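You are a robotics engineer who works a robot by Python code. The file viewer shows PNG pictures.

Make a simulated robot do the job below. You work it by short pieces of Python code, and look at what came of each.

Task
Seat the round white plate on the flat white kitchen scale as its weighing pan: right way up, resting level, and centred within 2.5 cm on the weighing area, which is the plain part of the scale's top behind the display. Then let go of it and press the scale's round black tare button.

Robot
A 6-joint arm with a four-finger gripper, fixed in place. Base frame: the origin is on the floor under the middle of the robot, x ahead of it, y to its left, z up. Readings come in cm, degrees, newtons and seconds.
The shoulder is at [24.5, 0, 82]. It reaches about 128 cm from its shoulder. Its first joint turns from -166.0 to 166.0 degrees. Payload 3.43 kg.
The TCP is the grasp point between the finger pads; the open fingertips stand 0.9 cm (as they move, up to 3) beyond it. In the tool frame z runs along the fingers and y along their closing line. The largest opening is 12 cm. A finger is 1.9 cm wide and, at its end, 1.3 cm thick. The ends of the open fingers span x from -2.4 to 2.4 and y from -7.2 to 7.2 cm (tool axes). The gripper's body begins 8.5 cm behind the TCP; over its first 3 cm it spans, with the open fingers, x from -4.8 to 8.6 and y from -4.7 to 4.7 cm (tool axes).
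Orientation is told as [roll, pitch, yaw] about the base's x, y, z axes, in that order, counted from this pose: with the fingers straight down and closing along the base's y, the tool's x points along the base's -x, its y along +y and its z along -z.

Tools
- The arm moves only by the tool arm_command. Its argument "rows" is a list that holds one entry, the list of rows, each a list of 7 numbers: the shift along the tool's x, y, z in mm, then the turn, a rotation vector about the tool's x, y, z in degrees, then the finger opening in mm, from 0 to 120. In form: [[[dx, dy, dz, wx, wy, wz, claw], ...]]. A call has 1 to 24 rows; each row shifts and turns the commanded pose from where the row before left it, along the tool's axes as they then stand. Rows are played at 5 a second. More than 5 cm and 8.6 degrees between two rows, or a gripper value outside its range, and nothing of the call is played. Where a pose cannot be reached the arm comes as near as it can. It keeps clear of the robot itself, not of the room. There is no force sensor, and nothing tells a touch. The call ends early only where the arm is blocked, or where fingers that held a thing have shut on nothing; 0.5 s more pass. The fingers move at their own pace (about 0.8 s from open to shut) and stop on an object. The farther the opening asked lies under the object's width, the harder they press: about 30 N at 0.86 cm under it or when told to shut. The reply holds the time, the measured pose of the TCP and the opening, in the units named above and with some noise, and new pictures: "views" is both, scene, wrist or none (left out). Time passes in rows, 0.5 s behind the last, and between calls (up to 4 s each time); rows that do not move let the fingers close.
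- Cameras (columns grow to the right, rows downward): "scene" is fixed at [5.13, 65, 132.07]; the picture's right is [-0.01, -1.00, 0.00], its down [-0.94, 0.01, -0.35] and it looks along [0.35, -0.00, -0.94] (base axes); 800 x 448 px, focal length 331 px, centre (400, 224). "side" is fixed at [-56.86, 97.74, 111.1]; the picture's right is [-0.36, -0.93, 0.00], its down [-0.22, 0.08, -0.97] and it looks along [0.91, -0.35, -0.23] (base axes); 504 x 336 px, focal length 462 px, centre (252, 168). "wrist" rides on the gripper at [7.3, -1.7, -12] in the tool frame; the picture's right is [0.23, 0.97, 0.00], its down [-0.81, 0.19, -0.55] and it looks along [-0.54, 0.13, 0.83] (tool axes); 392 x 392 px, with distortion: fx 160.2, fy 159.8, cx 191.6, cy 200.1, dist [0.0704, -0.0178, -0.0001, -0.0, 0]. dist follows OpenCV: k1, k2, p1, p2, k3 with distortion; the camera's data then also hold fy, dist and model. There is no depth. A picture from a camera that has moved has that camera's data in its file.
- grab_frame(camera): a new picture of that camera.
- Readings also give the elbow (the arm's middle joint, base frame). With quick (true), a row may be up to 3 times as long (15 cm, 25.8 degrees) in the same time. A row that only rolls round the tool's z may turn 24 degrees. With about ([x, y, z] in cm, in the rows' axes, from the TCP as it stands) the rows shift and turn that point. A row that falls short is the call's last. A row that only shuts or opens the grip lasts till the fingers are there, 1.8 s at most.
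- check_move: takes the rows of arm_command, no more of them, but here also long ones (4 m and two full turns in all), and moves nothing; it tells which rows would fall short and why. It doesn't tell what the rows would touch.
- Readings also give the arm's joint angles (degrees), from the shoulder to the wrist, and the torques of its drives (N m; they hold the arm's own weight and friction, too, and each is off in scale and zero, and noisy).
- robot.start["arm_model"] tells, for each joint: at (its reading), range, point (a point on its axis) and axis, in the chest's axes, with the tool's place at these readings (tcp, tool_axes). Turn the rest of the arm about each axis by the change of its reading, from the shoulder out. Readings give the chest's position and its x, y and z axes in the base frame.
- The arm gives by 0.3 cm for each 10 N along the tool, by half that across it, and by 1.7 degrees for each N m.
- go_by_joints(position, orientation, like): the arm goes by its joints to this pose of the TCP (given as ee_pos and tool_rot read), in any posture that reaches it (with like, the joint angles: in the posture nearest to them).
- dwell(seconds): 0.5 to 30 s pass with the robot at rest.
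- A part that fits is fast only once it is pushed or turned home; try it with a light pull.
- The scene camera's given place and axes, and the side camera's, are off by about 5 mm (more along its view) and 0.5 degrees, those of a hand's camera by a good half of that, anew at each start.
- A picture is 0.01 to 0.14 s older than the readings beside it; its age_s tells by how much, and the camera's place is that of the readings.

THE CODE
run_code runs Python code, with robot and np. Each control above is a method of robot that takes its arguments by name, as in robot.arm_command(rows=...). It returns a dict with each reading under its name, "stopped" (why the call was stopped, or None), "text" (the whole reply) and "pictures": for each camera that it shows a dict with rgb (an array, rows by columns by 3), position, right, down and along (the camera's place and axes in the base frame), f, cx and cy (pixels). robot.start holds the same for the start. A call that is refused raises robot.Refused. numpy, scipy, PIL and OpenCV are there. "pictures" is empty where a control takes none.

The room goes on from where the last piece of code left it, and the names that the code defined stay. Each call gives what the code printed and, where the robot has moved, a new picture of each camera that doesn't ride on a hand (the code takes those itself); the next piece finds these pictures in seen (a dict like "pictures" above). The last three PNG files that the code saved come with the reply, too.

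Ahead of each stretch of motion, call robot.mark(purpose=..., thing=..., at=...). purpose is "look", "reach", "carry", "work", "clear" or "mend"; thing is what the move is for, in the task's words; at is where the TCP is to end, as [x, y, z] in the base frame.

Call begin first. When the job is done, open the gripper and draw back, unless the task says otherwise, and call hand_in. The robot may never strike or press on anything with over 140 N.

Request:
begin()

```text
The code runs in /workdir/runs/start0.
time_s: 0.0
ee_pos: [19.43, 53.37, 105.53]
tool_rot: [0.0, 0.1, 0.0]
opening: 11.96
joint angles: [-97.1, -0.5, 0.0, 92.3, -0.7, 90.0, 97.1]
joint torques: [0.0, -20.5, -0.35, -19.09, 0.18, 0.08, 0.03]
elbow: [24.66, -0.38, 131.79]
chest position: [25.45, 0.04, 81.6]
chest axes: [[0.9999, 0.0, -0.0132], [0.0, 1.0, -0.0001], [0.0132, 0.0001, 0.9999]]
at 0 s; pictures: scene, side
```

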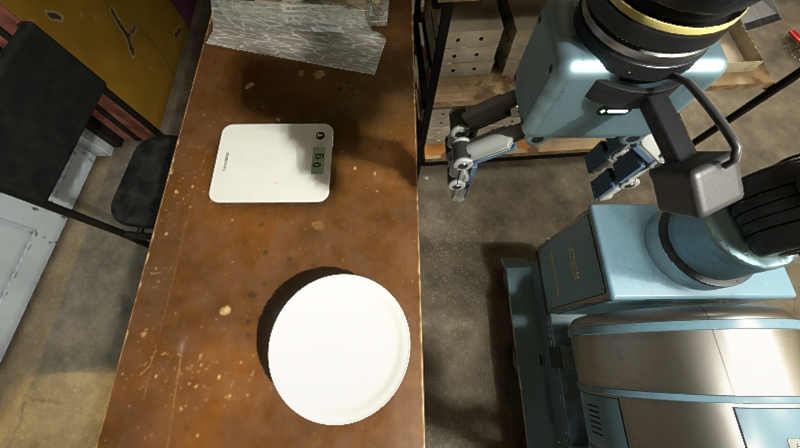

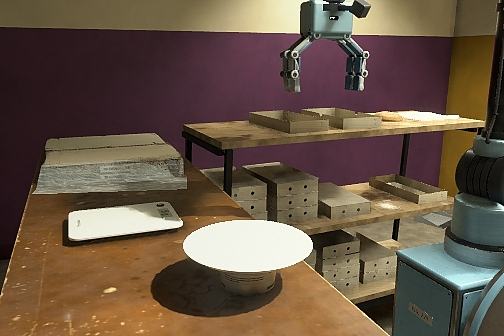

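```python
import numpy as np, cv2
from PIL import Image
S=robot.start
for k,v in S.items():
    if k!='pictures': print(k, v)
for k,p in S['pictures'].items():
    print(k,{a:b for a,b in p.items() if a!='rgb'})
def crop(p,box,sc,name):
    im=Image.fromarray(p['rgb'] if isinstance(p,dict) else p).crop(box)
    im=im.resize((int(im.width*sc),int(im.height*sc)),Image.BICUBIC); im.save(name)
crop(S['pictures']['side'],(40,180,340,330),4,'a.png')
crop(S['pictures']['scene'],(190,100,440,440),3.5,'b.png')
w=robot.grab_frame(camera='wrist')
print({a:b for a,b in w['pictures']['wrist'].items() if a!='rgb'})
crop(w['pictures']['wrist'],(0,0,392,392),2.5,'c.png')
```

```text
stopped None
text time_s: 0.0
ee_pos: [19.43, 53.37, 105.53]
tool_rot: [0.0, 0.1, 0.0]
opening: 11.96
joint angles: [-97.1, -0.5, 0.0, 92.3, -0.7, 90.0, 97.1]
joint torques: [0.0, -20.5, -0.35, -19.09, 0.18, 0.08, 0.03]
elbow: [24.66, -0.38, 131.79]
chest position: [25.45, 0.04, 81.6]
chest axes: [[0.9999, 0.0, -0.0132], [0.0, 1.0, -0.0001], [0.0132, 0.0001, 0.9999]]
time_s 0.0
ee_pos [19.43, 53.37, 105.53]
tool_rot [0.0, 0.1, 0.0]
opening 11.96
joint angles [-97.1, -0.5, 0.0, 92.3, -0.7, 90.0, 97.1]
joint torques [0.0, -20.5, -0.35, -19.09, 0.18, 0.08, 0.03]
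elbow [24.66, -0.38, 131.79]
chest position [25.45, 0.04, 81.6]
chest axes [[0.9999, 0.0, -0.0132], [0.0, 1.0, -0.0001], [0.0132, 0.0001, 0.9999]]
arm_model {'at': [-97.13, -0.48, 0.0, 92.26, -0.66, 89.99, 97.08], 'range': [[-164.0, 164.0], [-52.0, 84.0], [0.0, 0.0], [28.0, 167.0], [-164.0, 164.0], [-115.0, 115.0], [-172.0, 172.0]], 'point': [[-0.87, 0.0, -15.66], [-1.08, 0.0, 0.34], [-1.27, -0.13, 15.28], [-1.69, -0.42, 50.15], [-7.15, 43.38, 48.34], [-8.39, 53.3, 48.32], [-8.23, 53.32, 41.82]], 'axis': [[0.0132, 0.0001, -0.9999], [0.0, 0.0, 0.0], [0.0, 0.0, 0.0], [0.0, 0.0, 0.0], [-0.1241, 0.9923, -0.0016], [-0.992, -0.1241, -0.0246], [0.0246, 0.0017, -0.9997]], 'slides': [False, False, False, False, False, False, False], 'tcp': [-7.79, 53.35, 24.03], 'tool_axes': [[-0.9997, -0.0008, -0.0246], [-0.0009, 1.0, 0.0016], [0.0246, 0.0017, -0.9997]]}
scene {'position': array([  5.13,  65.  , 132.07]), 'right': array([-0.0059, -1.    ,  0.    ]), 'down': array([-0.9372,  0.0055, -0.3488]), 'along': array([ 0.3488, -0.0021, -0.9372]), 'f': 331.2, 'cx': 400.0, 'cy': 224.0, 'age_s': 0.052}
wrist {'position': array([ 12.15,  51.51, 117.53]), 'right': array([-0.232 ,  0.9727,  0.0015]), 'down': array([0.8111, 0.1927, 0.5523]), 'along': array([ 0.537 ,  0.1294, -0.8336]), 'f': 160.2, 'cx': 191.6, 'cy': 200.1, 'fy': 159.8, 'dist': array([ 0.0704, -0.0178, -0.0001, -0.    ,  0.    ]), 'model': 'radial', 'age_s': 0.038}
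side {'position': array([-56.86,  97.74, 111.1 ]), 'right': array([-0.3594, -0.9332,  0.    ]), 'down': array([-0.2154,  0.083 , -0.973 ]), 'along': array([ 0.908 , -0.3496, -0.2309]), 'f': 461.6, 'cx': 252.0, 'cy': 168.0, 'age_s': 0.044}
{'position': array([ 12.15,  51.51, 117.53]), 'right': array([-0.232 ,  0.9727,  0.0015]), 'down': array([0.8111, 0.1927, 0.5523]), 'along': array([ 0.537 ,  0.1294, -0.8336]), 'f': 160.2, 'cx': 191.6, 'cy': 200.1, 'fy': 159.8, 'dist': array([ 0.0704, -0.0178, -0.0001, -0.    ,  0.    ]), 'model': 'radial', 'age_s': 0.038}
at 0 s; pictures: a.png, b.png, c.png
```

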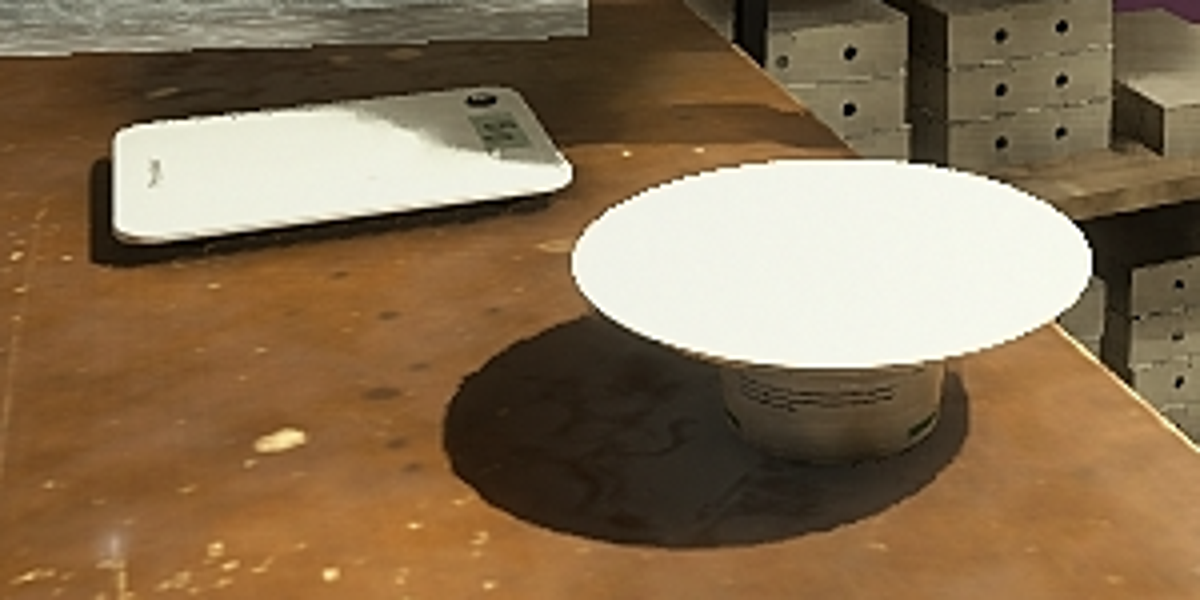

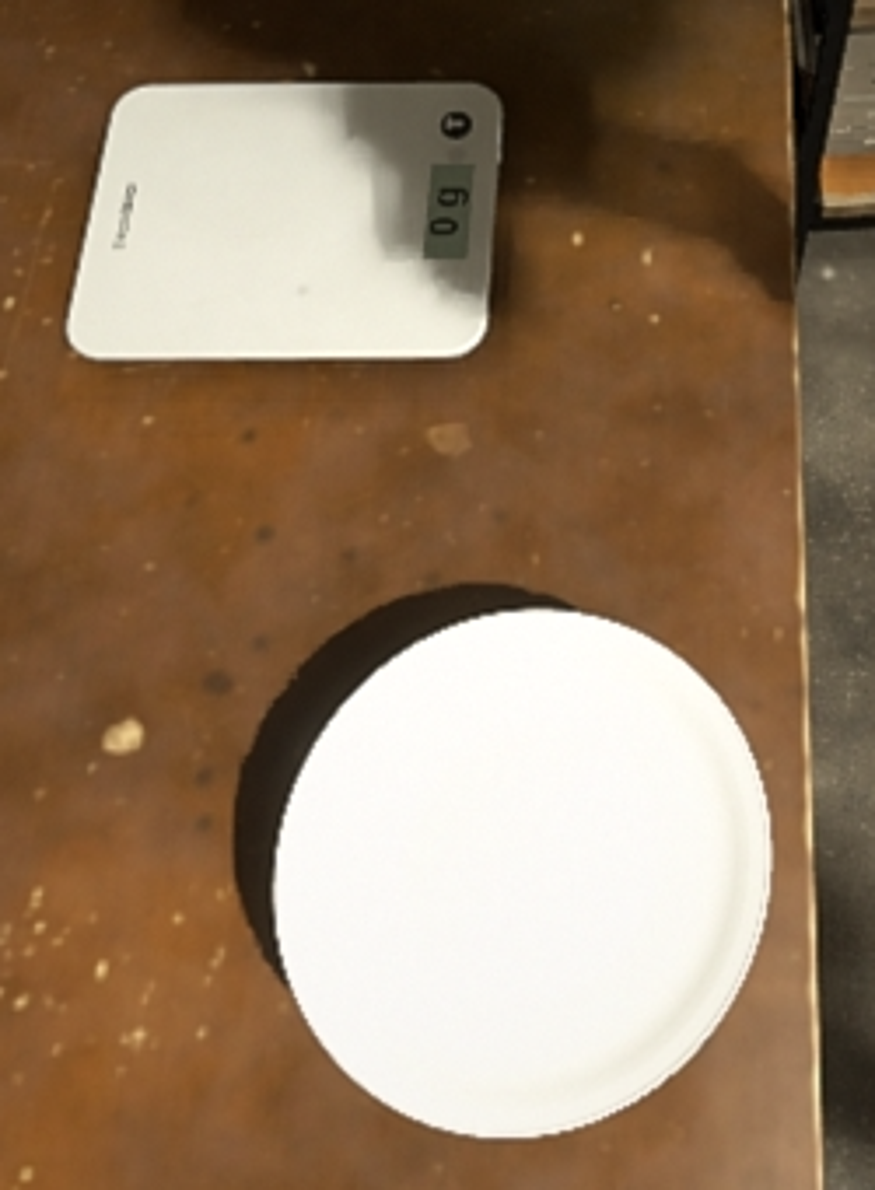

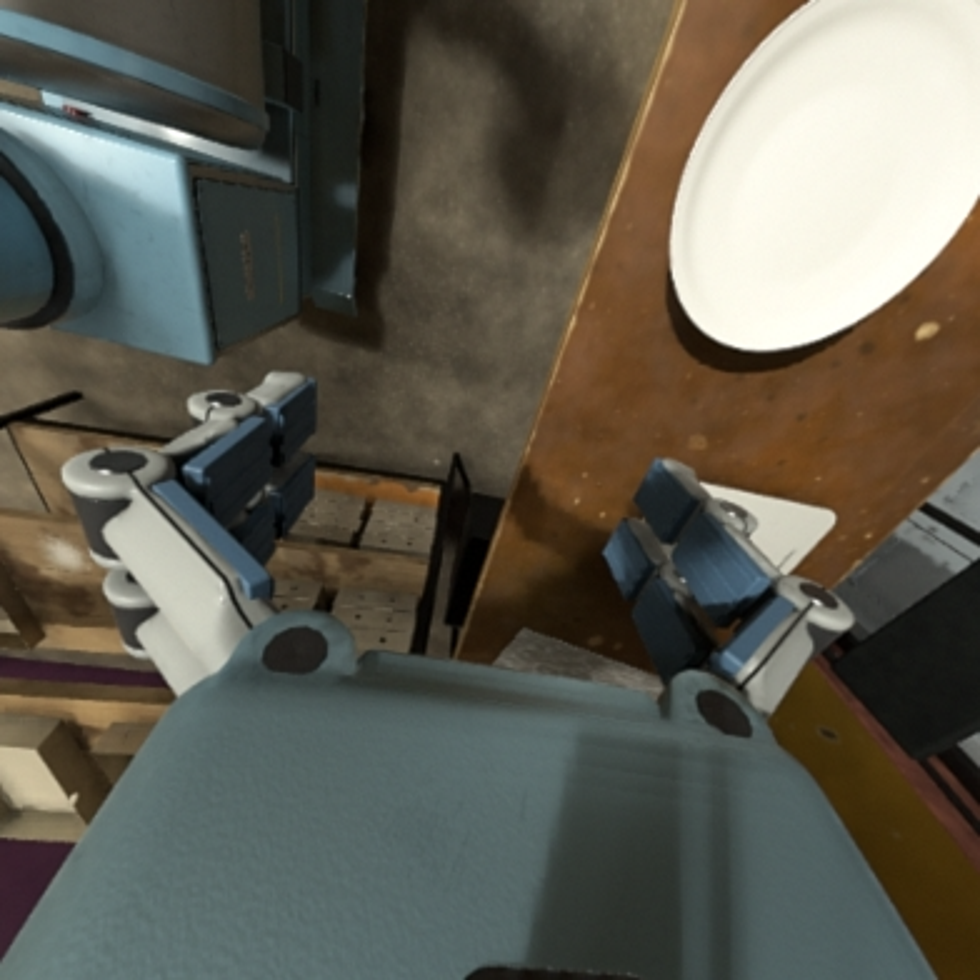

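```python
def avg(cam,n=6):
    ps=[robot.grab_frame(camera=cam)['pictures'][cam] for _ in range(n)]
    p=dict(ps[-1]); p['rgb']=np.mean([q['rgb'].astype(float) for q in ps],0).round().astype(np.uint8); return p
P0={c:avg(c) for c in ['scene','side','wrist']}
def ray(p,u,v):
    u=np.atleast_1d(u).astype(float); v=np.atleast_1d(v).astype(float)
    if 'dist' in p:
        K=np.array([[p['f'],0,p['cx']],[0,p['fy'],p['cy']],[0,0,1]])
        xy=cv2.undistortPoints(np.stack([u,v],1)[:,None,:],K,np.array(p['dist']))[:,0]
    else: xy=np.stack([(u-p['cx'])/p['f'],(v-p['cy'])/p['f']],1)
    d=xy[:,:1]*p['right']+xy[:,1:]*p['down']+p['along']
    return d/np.linalg.norm(d,axis=1,keepdims=True)
def onz(p,u,v,z):
    d=ray(p,u,v); t=(z-p['position'][2])/d[:,2]; return p['position']+d*t[:,None]
def proj(p,X):
    X=np.atleast_2d(X)-p['position']
    c=np.stack([X@p['right'],X@p['down'],X@p['along']],1)
    x=c[:,0]/c[:,2]; y=c[:,1]/c[:,2]
    if 'dist' in p:
        k=p['dist']; r2=x*x+y*y; s=1+k[0]*r2+k[1]*r2*r2
        return np.stack([p['cx']+p['f']*x*s,p['cy']+p['fy']*y*s],1)
    return np.stack([p['cx']+p['f']*x,p['cy']+p['f']*y],1)
def tri(obs):
    A=np.zeros((3,3));b=np.zeros(3)
    for p,u,v in obs:
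        d=ray(p,u,v)[0]; M=np.eye(3)-np.outer(d,d); A+=M;b+=M@p['position']
    X=np.linalg.solve(A,b); return X,[ (proj(p,X)[0]-[u,v]).round(1) for p,u,v in obs]
crop(P0['side'],(55,190,195,255),9,'a.png')
crop(P0['scene'],(200,114,344,214),8,'b.png')
crop(P0['side'],(170,210,330,310),8,'c.png')
```

```text
at 0 s; pictures: a.png, b.png, c.png
```

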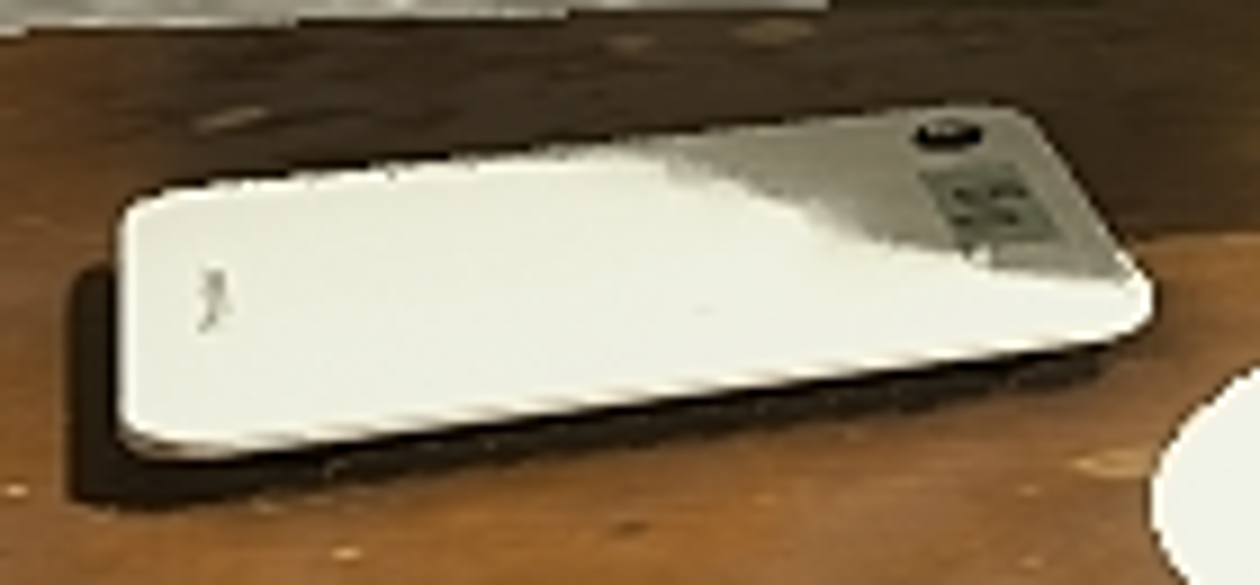

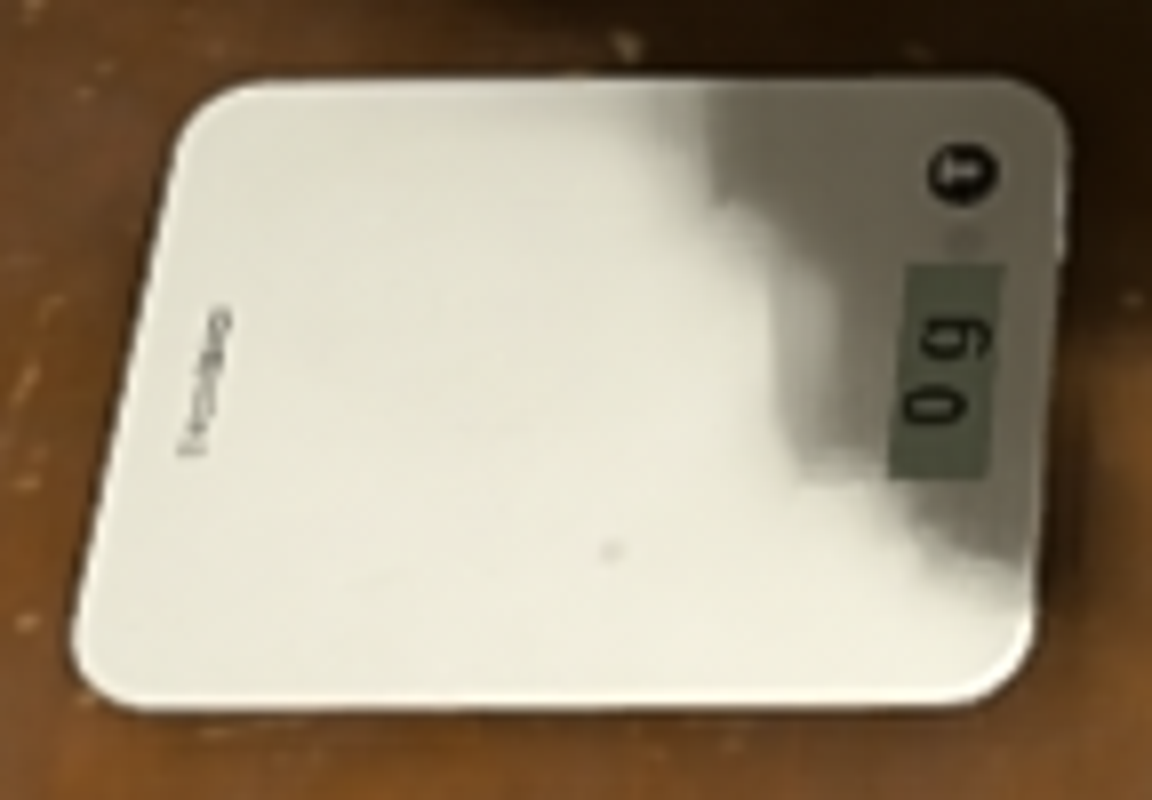

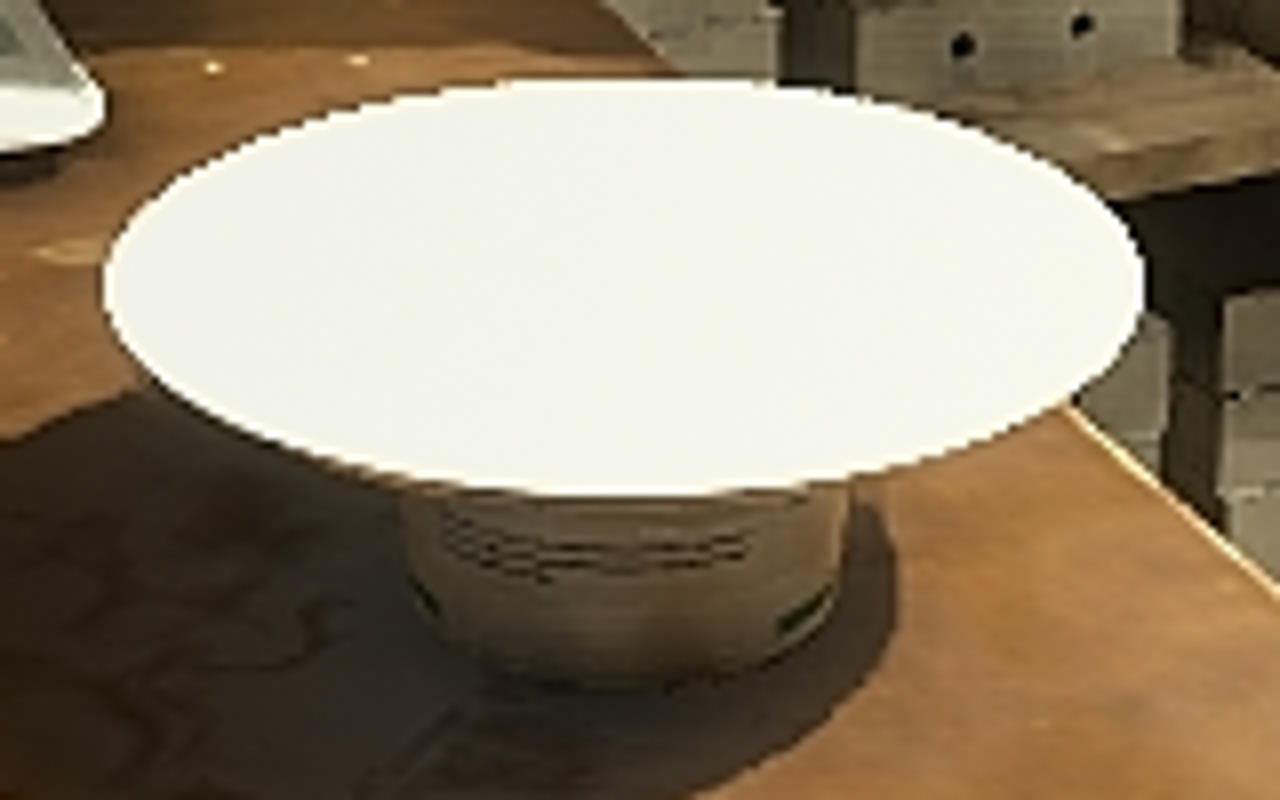

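```python
from scipy.optimize import least_squares
from scipy import ndimage as ndi
sc,sd,wr=P0['scene'],P0['side'],P0['wrist']
def cp(x0,y0,s,u,v): return (x0+u/s-0.5,y0+v/s-0.5)
print('button',tri([(sc,*cp(200,114,8,963,174)),(sd,*cp(55,190,9,948,132))]))
print('logo',tri([(sc,*cp(200,114,8,207,382)),(sd,*cp(55,190,9,213,298))]))
print('dot',tri([(sc,*cp(200,114,8,611,550)),(sd,*cp(55,190,9,704,308))]))
print('spot',tri([(sc,*cp(190,100,3.5,123,737)),(sd,*cp(40,180,4,281,440)),(wr,*cp(0,0,2.5,927,331))]))
print('spot',tri([(sc,*cp(190,100,3.5,123,737)),(sd,*cp(40,180,4,281,440))]))
print('spot2',tri([(sc,*cp(190,100,3.5,578,239)),(sd,*cp(170,210,8,212,67)),(wr,*cp(0,0,2.5,607,478))]))
print('spot3',tri([(sc,*cp(190,100,3.5,647,257)),(sd,*cp(170,210,8,358,60)),(wr,*cp(0,0,2.5,577,500))]))
print('spot4',tri([(sc,*cp(190,100,3.5,449,439)),(sd,*cp(170,210,8,85,252)),(wr,*cp(0,0,2.5,698,441))]))
def contour(p,seed,thr=200):
    g=p['rgb'].astype(float).min(2)
    lab,n=ndi.label(g>thr); m=ndi.binary_fill_holes(lab==lab[seed[1],seed[0]])
    big=cv2.resize(g,None,fx=4,fy=4,interpolation=cv2.INTER_LINEAR)
    mm=cv2.resize(ndi.binary_dilation(m,iterations=2).astype(np.uint8),None,fx=4,fy=4,interpolation=cv2.INTER_NEAREST)
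    b=((big>140)&(mm>0)).astype(np.uint8)
    c=max(cv2.findContours(b,cv2.RETR_EXTERNAL,cv2.CHAIN_APPROX_NONE)[0],key=len)[:,0].astype(float)
    c=(c+0.5)/4-0.5
    H,W=g.shape
    return c[(c[:,0]>2)&(c[:,1]>2)&(c[:,0]<W-3)&(c[:,1]<H-3)][::6]
cs={'scene':contour(sc,(340,350)),'side':contour(sd,(250,245)),'wrist':contour(wr,(330,70),180)}
def fitc(pts):
    A=np.c_[2*pts[:,:2],np.ones(len(pts))]; s=np.linalg.lstsq(A,(pts[:,:2]**2).sum(1),rcond=None)[0]
    r=np.sqrt(s[2]+s[0]**2+s[1]**2); return s[0],s[1],r,np.std(np.linalg.norm(pts[:,:2]-s[:2],axis=1))
for z in [78,79,80,81,82,83,84]:
    print(z,[ (k,np.round(fitc(onz(P0[k],c[:,0],c[:,1],z)),2).tolist()) for k,c in cs.items()])
```

```text
button (array([43.58844462, 80.76008765, 78.69096438]), [array([-3.4, -1.8]), array([2.8, 1.3])])
logo (array([38.24598564, 98.23342838, 78.27263684]), [array([-4.2, -1.9]), array([3.3, 2. ])])
dot (array([33.6643065 , 88.03664443, 78.37719248]), [array([-3.5, -1.6]), array([2.9, 1.4])])
spot (array([11.07151178, 94.25523504, 76.12550796]), [array([-2.8, -0.3]), array([4.6, 2.8]), array([1.1, 1.6])])
spot (array([11.20852846, 94.3712022 , 76.27394427]), [array([-3.8, -1.2]), array([3.7, 1.6])])
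spot2 (array([34.93538642, 73.55964716, 76.81451246]), [array([-1.2, 10.3]), array([7.7, 3.7]), array([ 2.3, 10.2])])
spot3 (array([36.22445907, 69.96668277, 76.50613858]), [array([-1.5, -0.2]), array([3.7, 2. ]), array([1.3, 2. ])])
spot4 (array([25.79266685, 79.98692619, 76.33622608]), [array([-2. , -0.1]), array([3.9, 2.2]), array([1.1, 1.9])])
78 [('scene', [5.71, 74.31, 10.86, 0.03]), ('side', [18.25, 69.64, 12.15, 0.14]), ('wrist', [4.37, 76.74, 11.23, 0.03])]
79 [('scene', [5.7, 74.14, 10.66, 0.03]), ('side', [15.99, 70.49, 11.78, 0.14]), ('wrist', [4.57, 76.1, 10.95, 0.03])]
80 [('scene', [5.68, 73.97, 10.46, 0.03]), ('side', [13.72, 71.33, 11.41, 0.14]), ('wrist', [4.77, 75.46, 10.66, 0.03])]
81 [('scene', [5.67, 73.79, 10.26, 0.03]), ('side', [11.45, 72.18, 11.05, 0.13]), ('wrist', [4.96, 74.83, 10.38, 0.03])]
82 [('scene', [5.66, 73.62, 10.05, 0.02]), ('side', [9.18, 73.03, 10.68, 0.13]), ('wrist', [5.16, 74.19, 10.09, 0.03])]
83 [('scene', [5.65, 73.45, 9.85, 0.02]), ('side', [6.91, 73.88, 10.31, 0.12]), ('wrist', [5.36, 73.55, 9.81, 0.03])]
84 [('scene', [5.64, 73.28, 9.65, 0.02]), ('side', [4.64, 74.73, 9.95, 0.12]), ('wrist', [5.55, 72.91, 9.52, 0.03])]
at 0 s; pictures: none, as the robot has not moved
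```

```python
crop(sc,(100,130,440,448),3.5,'a.png')
crop(sd,(0,180,400,336),3.5,'b.png')
crop(wr,(180,0,392,260),5,'c.png')
```

```text
at 0 s; pictures: a.png, b.png, c.png
```

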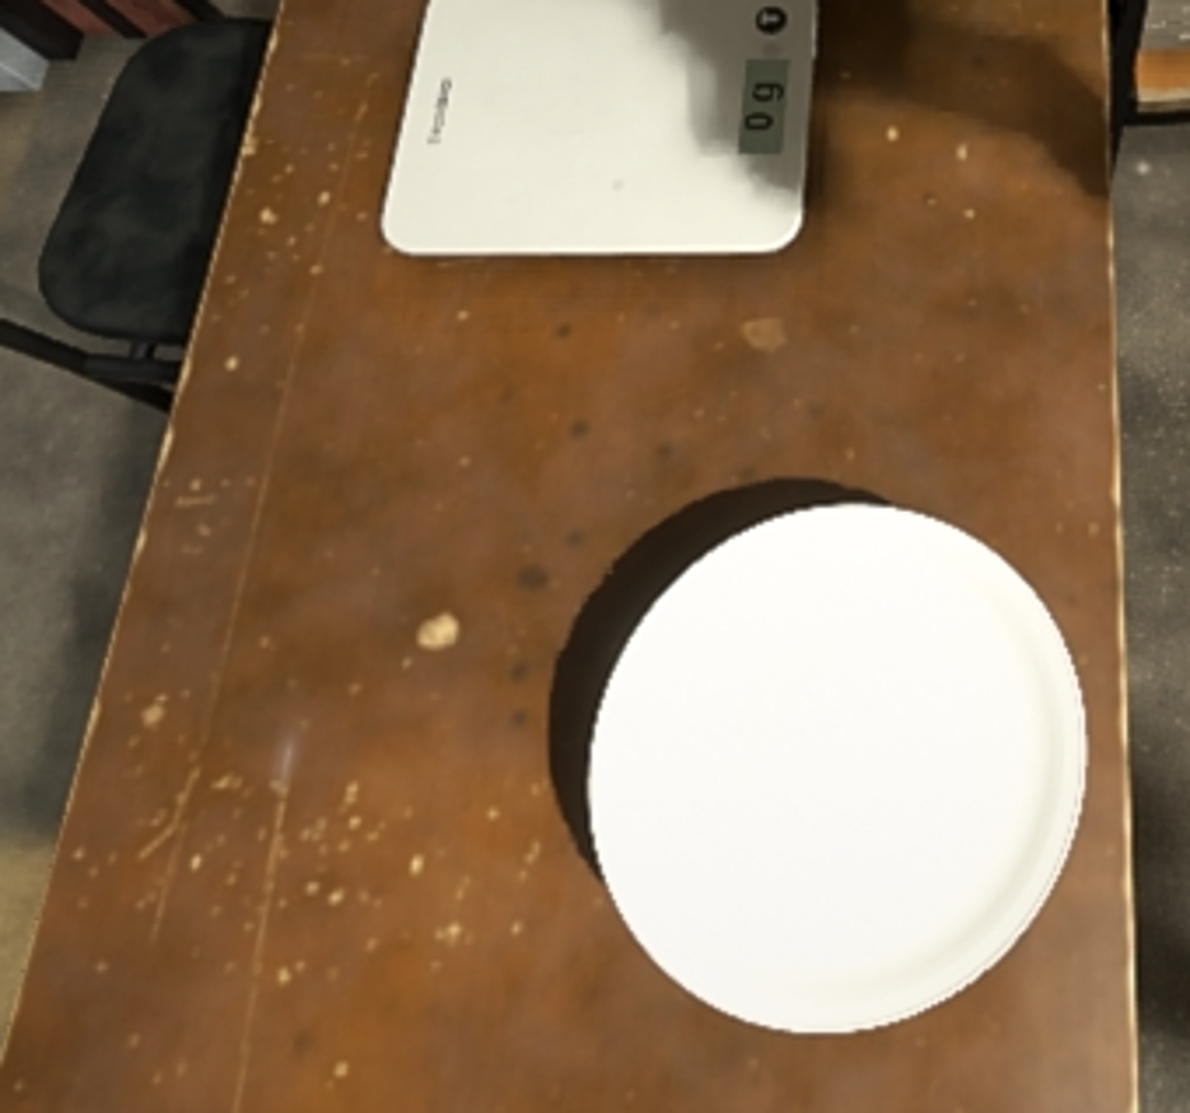

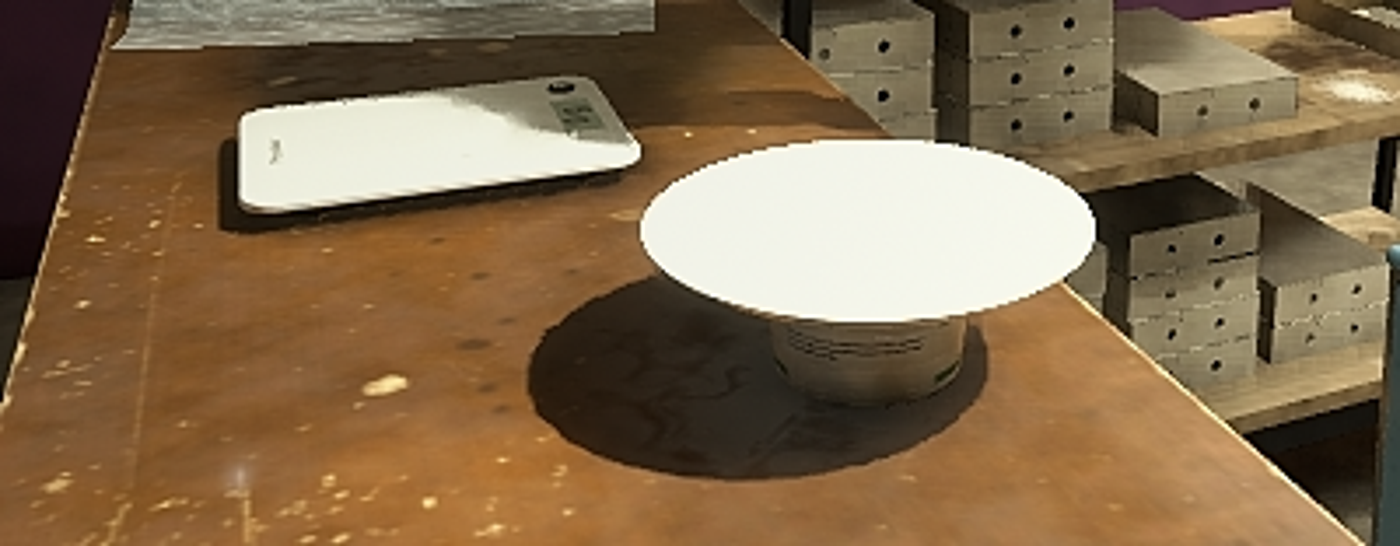

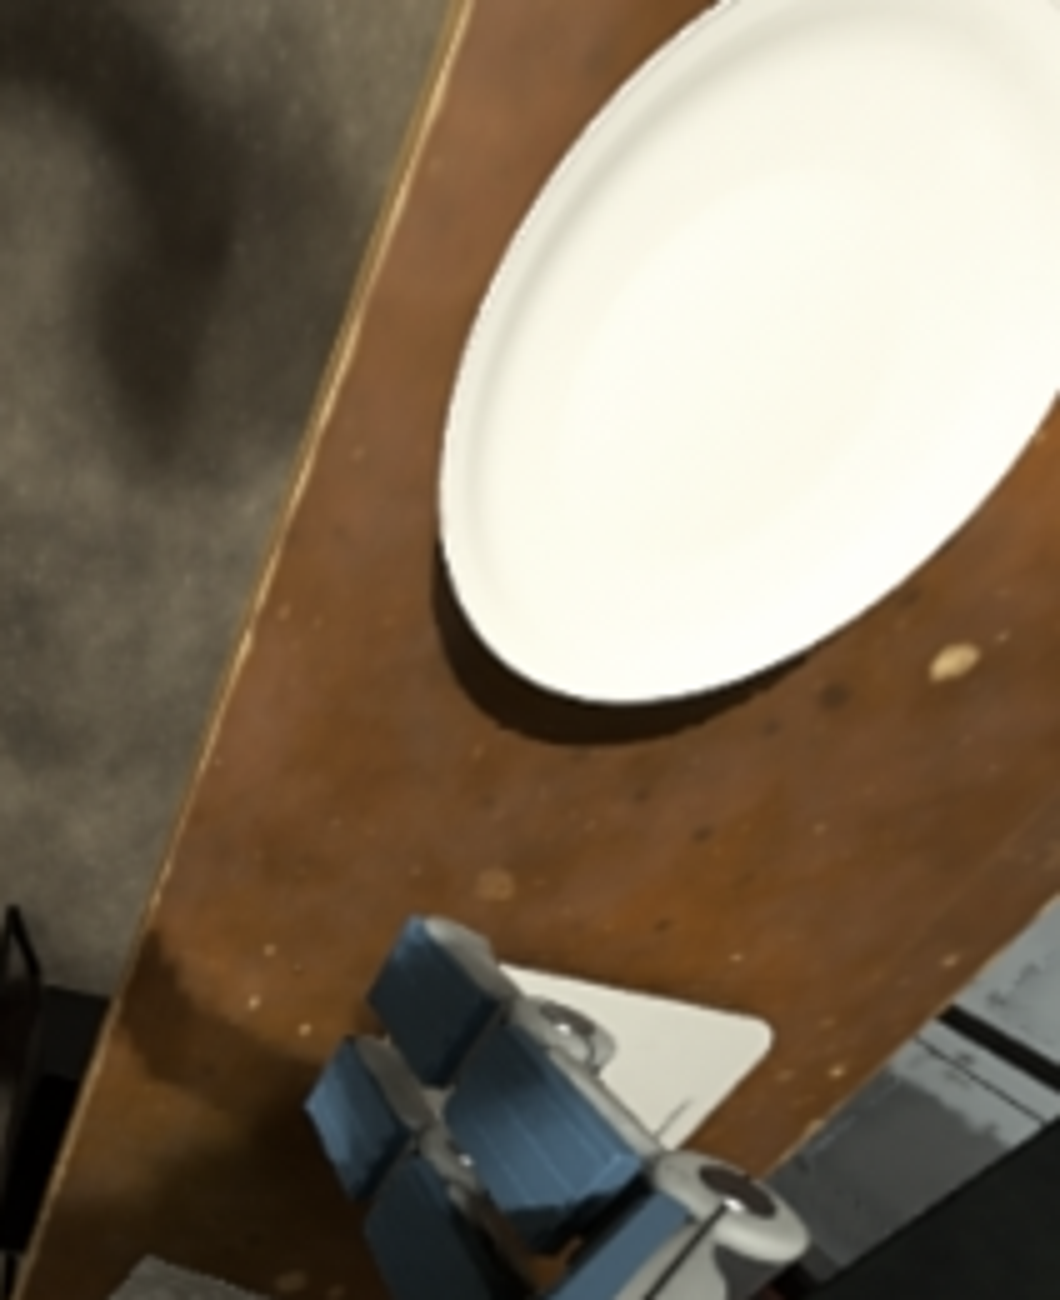

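```python
from scipy.spatial.transform import Rotation as Rot
A=lambda u,v:cp(100,130,3.5,u,v); B=lambda u,v:cp(0,180,3.5,u,v); C=lambda u,v:cp(180,0,5,u,v)
tab=[dict(scene=A(438,632),side=B(386,385),wrist=C(954,662)),
 dict(scene=A(892,133),side=B(688,134),wrist=C(305,1029)),
 dict(scene=A(962,152),side=B(752,131),wrist=C(254,1002)),
 dict(scene=A(970,213),wrist=C(270,950)),
 dict(scene=A(764,334),wrist=C(495,885)),
 dict(scene=A(533,577),side=B(474,344),wrist=C(833,695)),
 dict(scene=A(579,430),side=B(479,275),wrist=C(703,833)),
 dict(scene=A(563,331),side=B(437,241),wrist=C(663,925)),
 dict(scene=A(462,315),side=B(324,250),wrist=C(737,958)),
 dict(scene=A(232,363),side=B(83,303),wrist=C(949,961)),
 dict(scene=A(267,215),side=B(95,239),wrist=C(837,1071)),
 dict(scene=A(153,714),side=B(57,485)),
 dict(scene=A(416,864),side=B(430,502)),
 dict(scene=A(493,813),side=B(503,463)),
 dict(scene=A(406,664),side=B(355,406),wrist=C(1003,637)),
]
top=[dict(scene=cp(200,114,8,207,382),side=cp(55,190,9,213,298)),dict(scene=cp(200,114,8,611,550),side=cp(55,190,9,704,308))]
free=[dict(scene=cp(200,114,8,963,174),side=cp(55,190,9,948,132))]
names=['scene','side','wrist']
def adj(p,d):
    q=dict(p); R=Rot.from_rotvec(np.radians(d[3:])).as_matrix()
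    q['position']=p['position']+d[:3]
    for k in ['right','down','along']: q[k]=R@p[k]
    return q
def unpack(x):
    cams={n:adj(P0[n],x[6*i:6*i+6]) for i,n in enumerate(names)}
    zt,zs=x[18:20]; pl=x[20:24]; i=24; pts=[]
    for t in tab: pts.append(np.r_[x[i:i+2],zt]); i+=2
    for t in top: pts.append(np.r_[x[i:i+2],zs]); i+=2
    for t in free: pts.append(x[i:i+3]); i+=3
    return cams,zt,zs,pl,pts
def res(x):
    cams,zt,zs,pl,pts=unpack(x); r=[]
    for i,n in enumerate(names):
        s=0.55 if n=='wrist' else 1
        r+=list(x[6*i:6*i+3]/(0.4*s))+list(x[6*i+3:6*i+6]/(0.4*s))
    for X,o in zip(pts,tab+top+free):
        for n,uv in o.items(): r+=list((proj(cams[n],X)[0]-uv)/0.4)
    for n,c in cs.items():
        c=c[::5]
        Q=onz(cams[n],c[:,0],c[:,1],pl[2]); d=Q[:,:2]-pl[:2]; d/=np.linalg.norm(d,axis=1,keepdims=True)
        E=np.c_[pl[:2]+d*pl[3],np.full(len(d),pl[2])]
        e=proj(cams[n],E); t=proj(cams[n],E+0.01*np.c_[-d[:,1],d[:,0],0*d[:,0]])-e; t/=np.linalg.norm(t,axis=1,keepdims=True)
        r+=list(((c-e)[:,0]*t[:,1]-(c-e)[:,1]*t[:,0])/1.5)
    return np.array(r)
x0=np.r_[np.zeros(18),76.3,78.4,5.6,73.4,83.3,9.8,np.concatenate([onz(sc,*t['scene'],76.3)[0,:2] for t in tab+top]),43.6,80.7,78.7]
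sol=least_squares(res,x0,loss='soft_l1')
cams,zt,zs,pl,pts=unpack(sol.x)
cov=np.linalg.inv(sol.jac.T@sol.jac); sdv=np.sqrt(np.diag(cov))
print(sol.x[:18].reshape(3,6).round(2)); print(zt,zs,pl,sdv[18:24]); print(np.round(pts,2)); print(res(sol.x)[18:110].round(1))
s2=cams['scene']
for nm,uv in dict(far_edge1=(260,80),far_edge2=(1000,75),near1=(150,712),near2=(950,707),back1=(175,155),back2=(73,630),front1=(1072,140),front2=(1035,620),d1=(906,264),d2=(1005,264),d3=(888,478),d4=(987,478),b1=(927,174),b2=(1000,174)).items():
    print(nm,onz(s2,*cp(200,114,8,*uv),zs).round(2))
print('edge',onz(s2,[413,417,425],[20,180,440],zt).round(1), onz(s2,[200,100],[60,440],zt).round(1))
print('tin',onz(cams['side'],*cp(170,210,8,630,688),zt))
print('box',onz(s2,[207,375],[43,74],zt).round(1))
```

```text
[[-0.32  0.24  0.1   0.08  0.03 -0.25]
 [ 0.03 -0.14 -0.42 -0.03  0.48 -0.32]
 [ 0.07 -0.02  0.06  0.11 -0.08  0.1 ]]
75.65495621612428 77.49119470705968 [ 5.35015095 73.8730865  82.59535507  9.9577584 ] [0.38011867 0.38385716 0.25083931 0.21853796 0.34731129 0.06641437]
[[ 10.87  94.38  75.65]
 [ 37.61  73.83  75.65]
 [ 36.41  69.94  75.65]
 [ 32.66  69.46  75.65]
 [ 25.81  80.07  75.65]
 [ 13.38  90.25  75.65]
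 [ 20.74  89.01  75.65]
 [ 26.05  90.52  75.65]
 [ 27.03  96.02  75.65]
 [ 24.51 107.37  75.65]
 [ 32.92 107.45  75.65]
 [  7.31 106.98  75.65]
 [  0.84  93.59  75.65]
 [  2.86  90.52  75.65]
 [  9.47  95.69  75.65]
 [ 38.18  98.12  77.49]
 [ 33.6   87.94  77.49]
 [ 43.73  80.57  77.64]]
[ 0.2  0.  -0.3  0.5 -0.3  0.   0.4  0.2 -0.4 -0.8  0.3 -0.1  0.2 -0.2
  0.   0.4  0.3 -0.  -0.  -0.1  0.  -0.1  0.  -0.2  0.1 -0.3  0.1  0.4
  0.1  0.4 -0.   1.1 -0.1 -0.2  0.3  1.1  0.   0.4  0.2  0.2 -0.3 -0.1
 -0.1  0.1 -1.  -0.1  1.8 -0.7  0.6  0.1 -0.  -0.2 -0.1  0.3 -0.3 -0.4
  0.2  0.3 -0.3 -0.7 -0.1  0.  -0.1 -0.   0.1  0.1  0.6 -0.1 -0.4  0.6
  0.1  0.6 -0.2 -1.6 -0.5 -0.8  1.   0.2  0.6 -0.1 -0.3 -0.   0.3 -0.1
  0.4  0.1 -0.4  0.  -0.1 -0.1  0.2  0.1]
far_edge1 [[46.79 98.27 77.49]]
far_edge2 [[46.73 79.9  77.49]]
near1 [[29.63 97.9  77.49]]
near2 [[29.56 79.84 77.49]]
back1 [[44.6  99.99 77.49]]
back2 [[ 31.7  100.03  77.49]]
front1 [[44.79 77.99 77.49]]
front2 [[31.71 78.06 77.49]]
d1 [[41.27 81.79 77.49]]
d2 [[41.24 79.4  77.49]]
d3 [[35.43 81.73 77.49]]
d4 [[35.4  79.42 77.49]]
b1 [[43.84 81.48 77.49]]
b2 [[43.82 79.7  77.49]]
edge [[77.2 61.5 75.7]
 [34.8 61.8 75.7]
 [-8.  61.8 75.7]] [[ 65.4 109.4  75.7]
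 [ -7.5 109.5  75.7]]
tin [[ 1.6105629  75.20218613 75.65495622]]
box [[ 70.4 108.8  75.7]
 [ 60.9  70.2  75.7]]
at 0 s; pictures: none, as the robot has not moved
```

```python
P1={c:avg(c,24) for c in ['scene','side','wrist']}
def enh(p,lo,hi):
    g=p['rgb'].astype(float); return np.clip((g-lo)/(hi-lo)*255,0,255).astype(np.uint8)
crop(enh(P1['wrist'],200,255),(260,0,392,150),7,'a.png')
crop(enh(P1['scene'],215,255),(255,265,420,435),6,'b.png')
crop(enh(P1['side'],0,150),(190,245,310,305),10,'c.png')
```

```text
at 0 s; pictures: a.png, b.png, c.png
```

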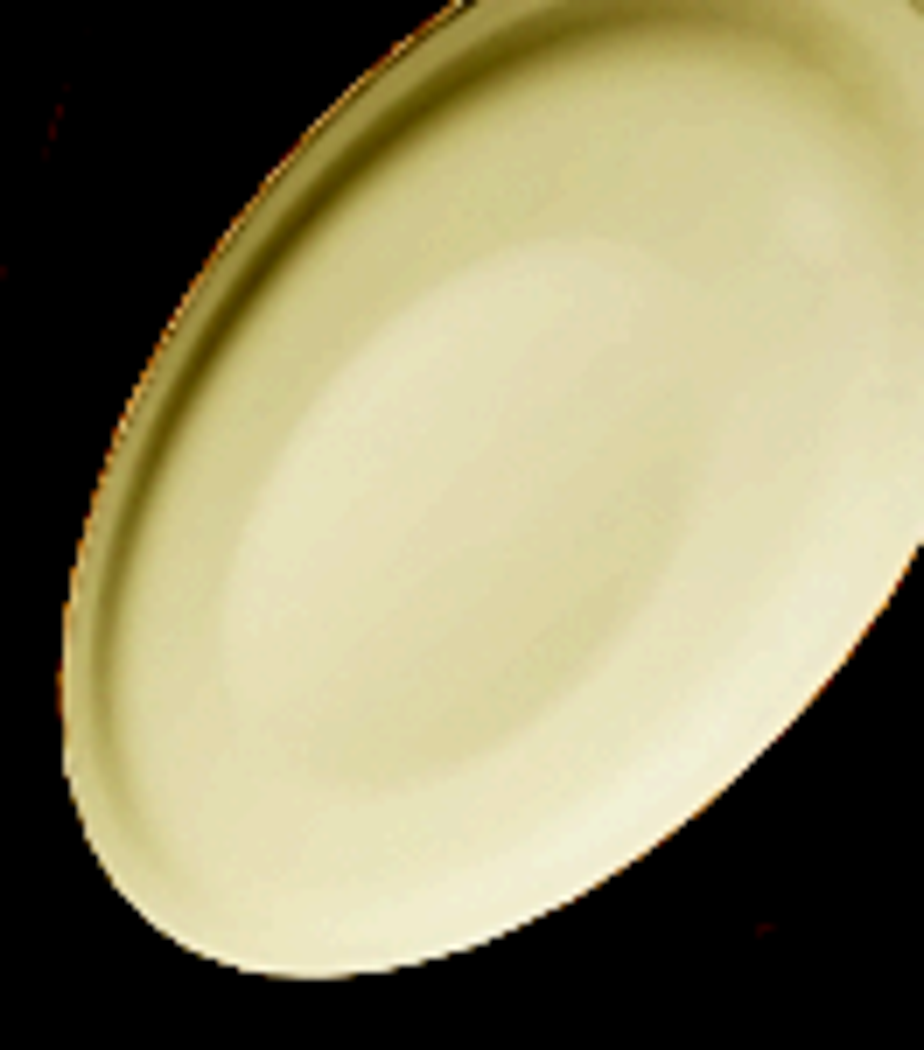

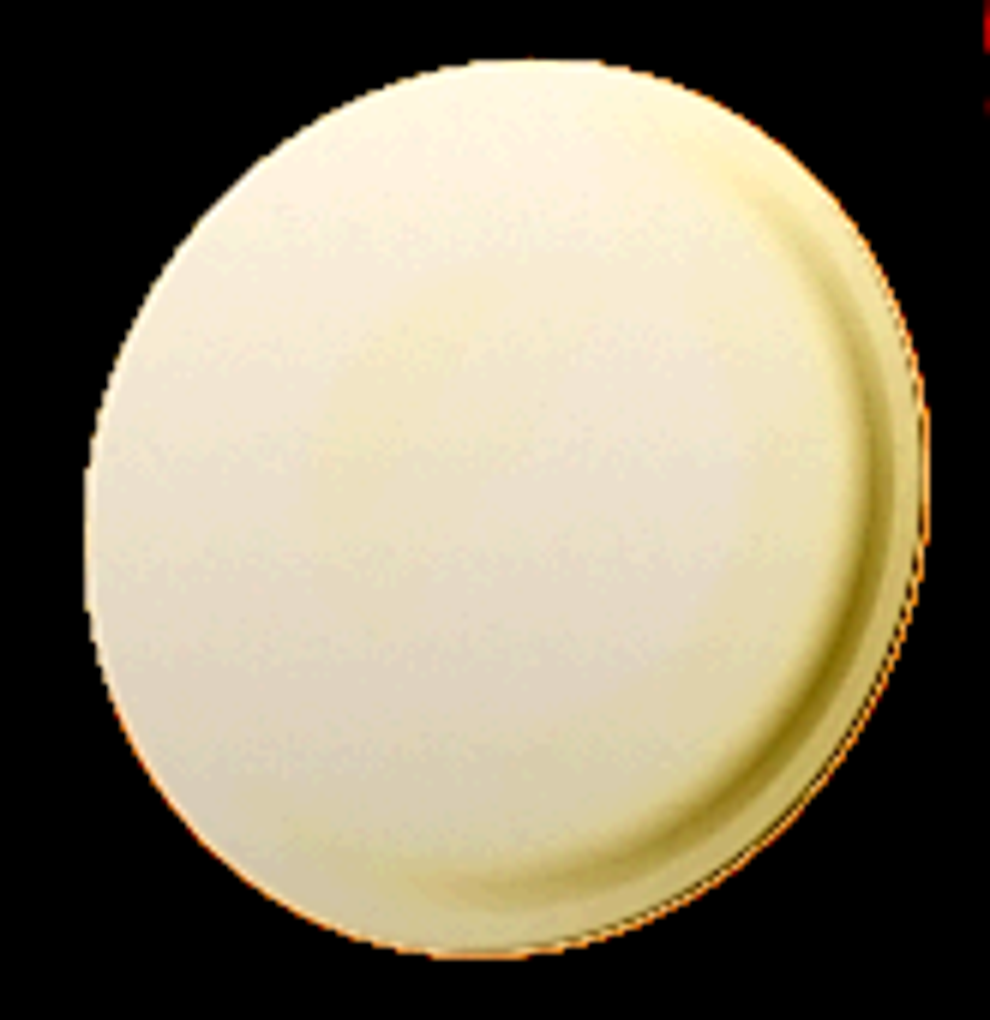

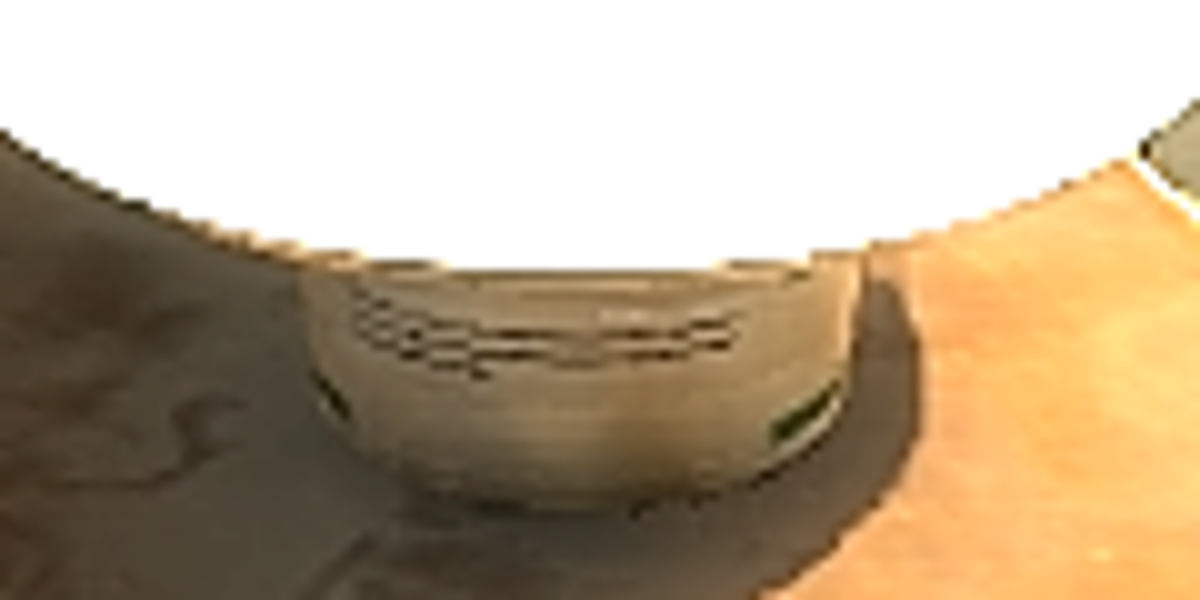

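```python
W=lambda u,v:cp(260,0,7,u,v); Sx=lambda u,v:cp(255,265,6,u,v)
inner=np.array([W(*q) for q in [(570,238),(450,285),(330,410),(240,560),(222,650),(370,795),(480,760),(600,650),(690,510),(710,420)]])
band=np.array([W(*q) for q in [(125,790),(105,640),(135,500),(200,365),(310,220),(440,90),(600,12),(790,50)]])
bands=np.array([Sx(*q) for q in [(830,290),(868,390),(880,490),(862,600),(815,705),(740,785),(650,848),(530,885)]])
for z in np.arange(79.8,82.7,0.3):
    o=[]
    for c,q in [(cams['wrist'],inner),(cams['wrist'],band),(cams['scene'],bands)]:
        r=np.linalg.norm(onz(c,q[:,0],q[:,1],z)[:,:2]-pl[:2],axis=1); o.append((round(r.mean(),2),round(r.std(),3)))
    print(round(z,1),o)
# radial brightness profile
from scipy.ndimage import map_coordinates
for cn in ['wrist','scene']:
  for ang in [-125,55]:
    rs=np.arange(0,10.2,0.3); zz=np.interp(rs,[0,5,7.5,9,10],[80.9,80.8,81.2,82.1,82.6])
    vals=[]
    for da in range(-8,9,2):
        a=np.radians(ang+da); uv=proj(cams[cn],np.c_[pl[0]+rs*np.cos(a),pl[1]+rs*np.sin(a),zz])
        vals.append(map_coordinates(P1[cn]['rgb'][:,:,2].astype(float),[uv[:,1],uv[:,0]],order=1))
    print(cn,ang,dict(zip(rs.round(1).tolist(),np.mean(vals,0).round().tolist())))
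crop(P1['side'],(265,0,385,105),9,'a.png')
crop(P1['scene'],(430,40,760,240),4,'b.png')
```

```text
79.8 [(np.float64(5.51), np.float64(0.694)), (np.float64(8.33), np.float64(0.701)), (np.float64(8.78), np.float64(0.081))]
80.1 [(np.float64(5.45), np.float64(0.554)), (np.float64(8.35), np.float64(0.604)), (np.float64(8.77), np.float64(0.069))]
80.4 [(np.float64(5.4), np.float64(0.416)), (np.float64(8.38), np.float64(0.509)), (np.float64(8.75), np.float64(0.059))]
80.7 [(np.float64(5.34), np.float64(0.283)), (np.float64(8.42), np.float64(0.416)), (np.float64(8.74), np.float64(0.051))]
81.0 [(np.float64(5.29), np.float64(0.169)), (np.float64(8.45), np.float64(0.325)), (np.float64(8.72), np.float64(0.046))]
81.3 [(np.float64(5.25), np.float64(0.137)), (np.float64(8.49), np.float64(0.237)), (np.float64(8.71), np.float64(0.045))]
81.6 [(np.float64(5.2), np.float64(0.226)), (np.float64(8.52), np.float64(0.156)), (np.float64(8.7), np.float64(0.049))]
81.9 [(np.float64(5.16), np.float64(0.353)), (np.float64(8.56), np.float64(0.098)), (np.float64(8.68), np.float64(0.056))]
82.2 [(np.float64(5.13), np.float64(0.49)), (np.float64(8.61), np.float64(0.104)), (np.float64(8.67), np.float64(0.066))]
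82.5 [(np.float64(5.09), np.float64(0.63)), (np.float64(8.65), np.float64(0.166)), (np.float64(8.66), np.float64(0.076))]
wrist -125 {0.0: 238.0, 0.3: 238.0, 0.6: 238.0, 0.9: 238.0, 1.2: 239.0, 1.5: 239.0, 1.8: 239.0, 2.1: 239.0, 2.4: 239.0, 2.7: 239.0, 3.0: 240.0, 3.3: 240.0, 3.6: 240.0, 3.9: 240.0, 4.2: 240.0, 4.5: 240.0, 4.8: 239.0, 5.1: 237.0, 5.4: 234.0, 5.7: 231.0, 6.0: 231.0, 6.3: 231.0, 6.6: 231.0, 6.9: 230.0, 7.2: 229.0, 7.5: 226.0, 7.8: 220.0, 8.1: 210.0, 8.4: 199.0, 8.7: 199.0, 9.0: 208.0, 9.3: 214.0, 9.6: 205.0, 9.9: 153.0}
wrist 55 {0.0: 238.0, 0.3: 237.0, 0.6: 237.0, 0.9: 237.0, 1.2: 237.0, 1.5: 237.0, 1.8: 236.0, 2.1: 236.0, 2.4: 236.0, 2.7: 236.0, 3.0: 236.0, 3.3: 236.0, 3.6: 235.0, 3.9: 235.0, 4.2: 235.0, 4.5: 235.0, 4.8: 235.0, 5.1: 235.0, 5.4: 237.0, 5.7: 240.0, 6.0: 240.0, 6.3: 241.0, 6.6: 241.0, 6.9: 241.0, 7.2: 241.0, 7.5: 241.0, 7.8: 242.0, 8.1: 244.0, 8.4: 245.0, 8.7: 246.0, 9.0: 246.0, 9.3: 245.0, 9.6: 245.0, 9.9: 197.0}
scene -125 {0.0: 247.0, 0.3: 247.0, 0.6: 247.0, 0.9: 247.0, 1.2: 247.0, 1.5: 247.0, 1.8: 246.0, 2.1: 246.0, 2.4: 246.0, 2.7: 246.0, 3.0: 246.0, 3.3: 246.0, 3.6: 246.0, 3.9: 246.0, 4.2: 246.0, 4.5: 246.0, 4.8: 246.0, 5.1: 246.0, 5.4: 244.0, 5.7: 243.0, 6.0: 243.0, 6.3: 242.0, 6.6: 242.0, 6.9: 242.0, 7.2: 242.0, 7.5: 240.0, 7.8: 237.0, 8.1: 230.0, 8.4: 221.0, 8.7: 217.0, 9.0: 223.0, 9.3: 230.0, 9.6: 226.0, 9.9: 196.0}
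scene 55 {0.0: 247.0, 0.3: 246.0, 0.6: 246.0, 0.9: 246.0, 1.2: 246.0, 1.5: 246.0, 1.8: 246.0, 2.1: 246.0, 2.4: 247.0, 2.7: 246.0, 3.0: 246.0, 3.3: 246.0, 3.6: 246.0, 3.9: 246.0, 4.2: 246.0, 4.5: 246.0, 4.8: 246.0, 5.1: 247.0, 5.4: 248.0, 5.7: 248.0, 6.0: 248.0, 6.3: 248.0, 6.6: 249.0, 6.9: 248.0, 7.2: 249.0, 7.5: 249.0, 7.8: 249.0, 8.1: 249.0, 8.4: 249.0, 8.7: 249.0, 9.0: 249.0, 9.3: 249.0, 9.6: 249.0, 9.9: 189.0}
at 0 s; pictures: a.png, b.png
```

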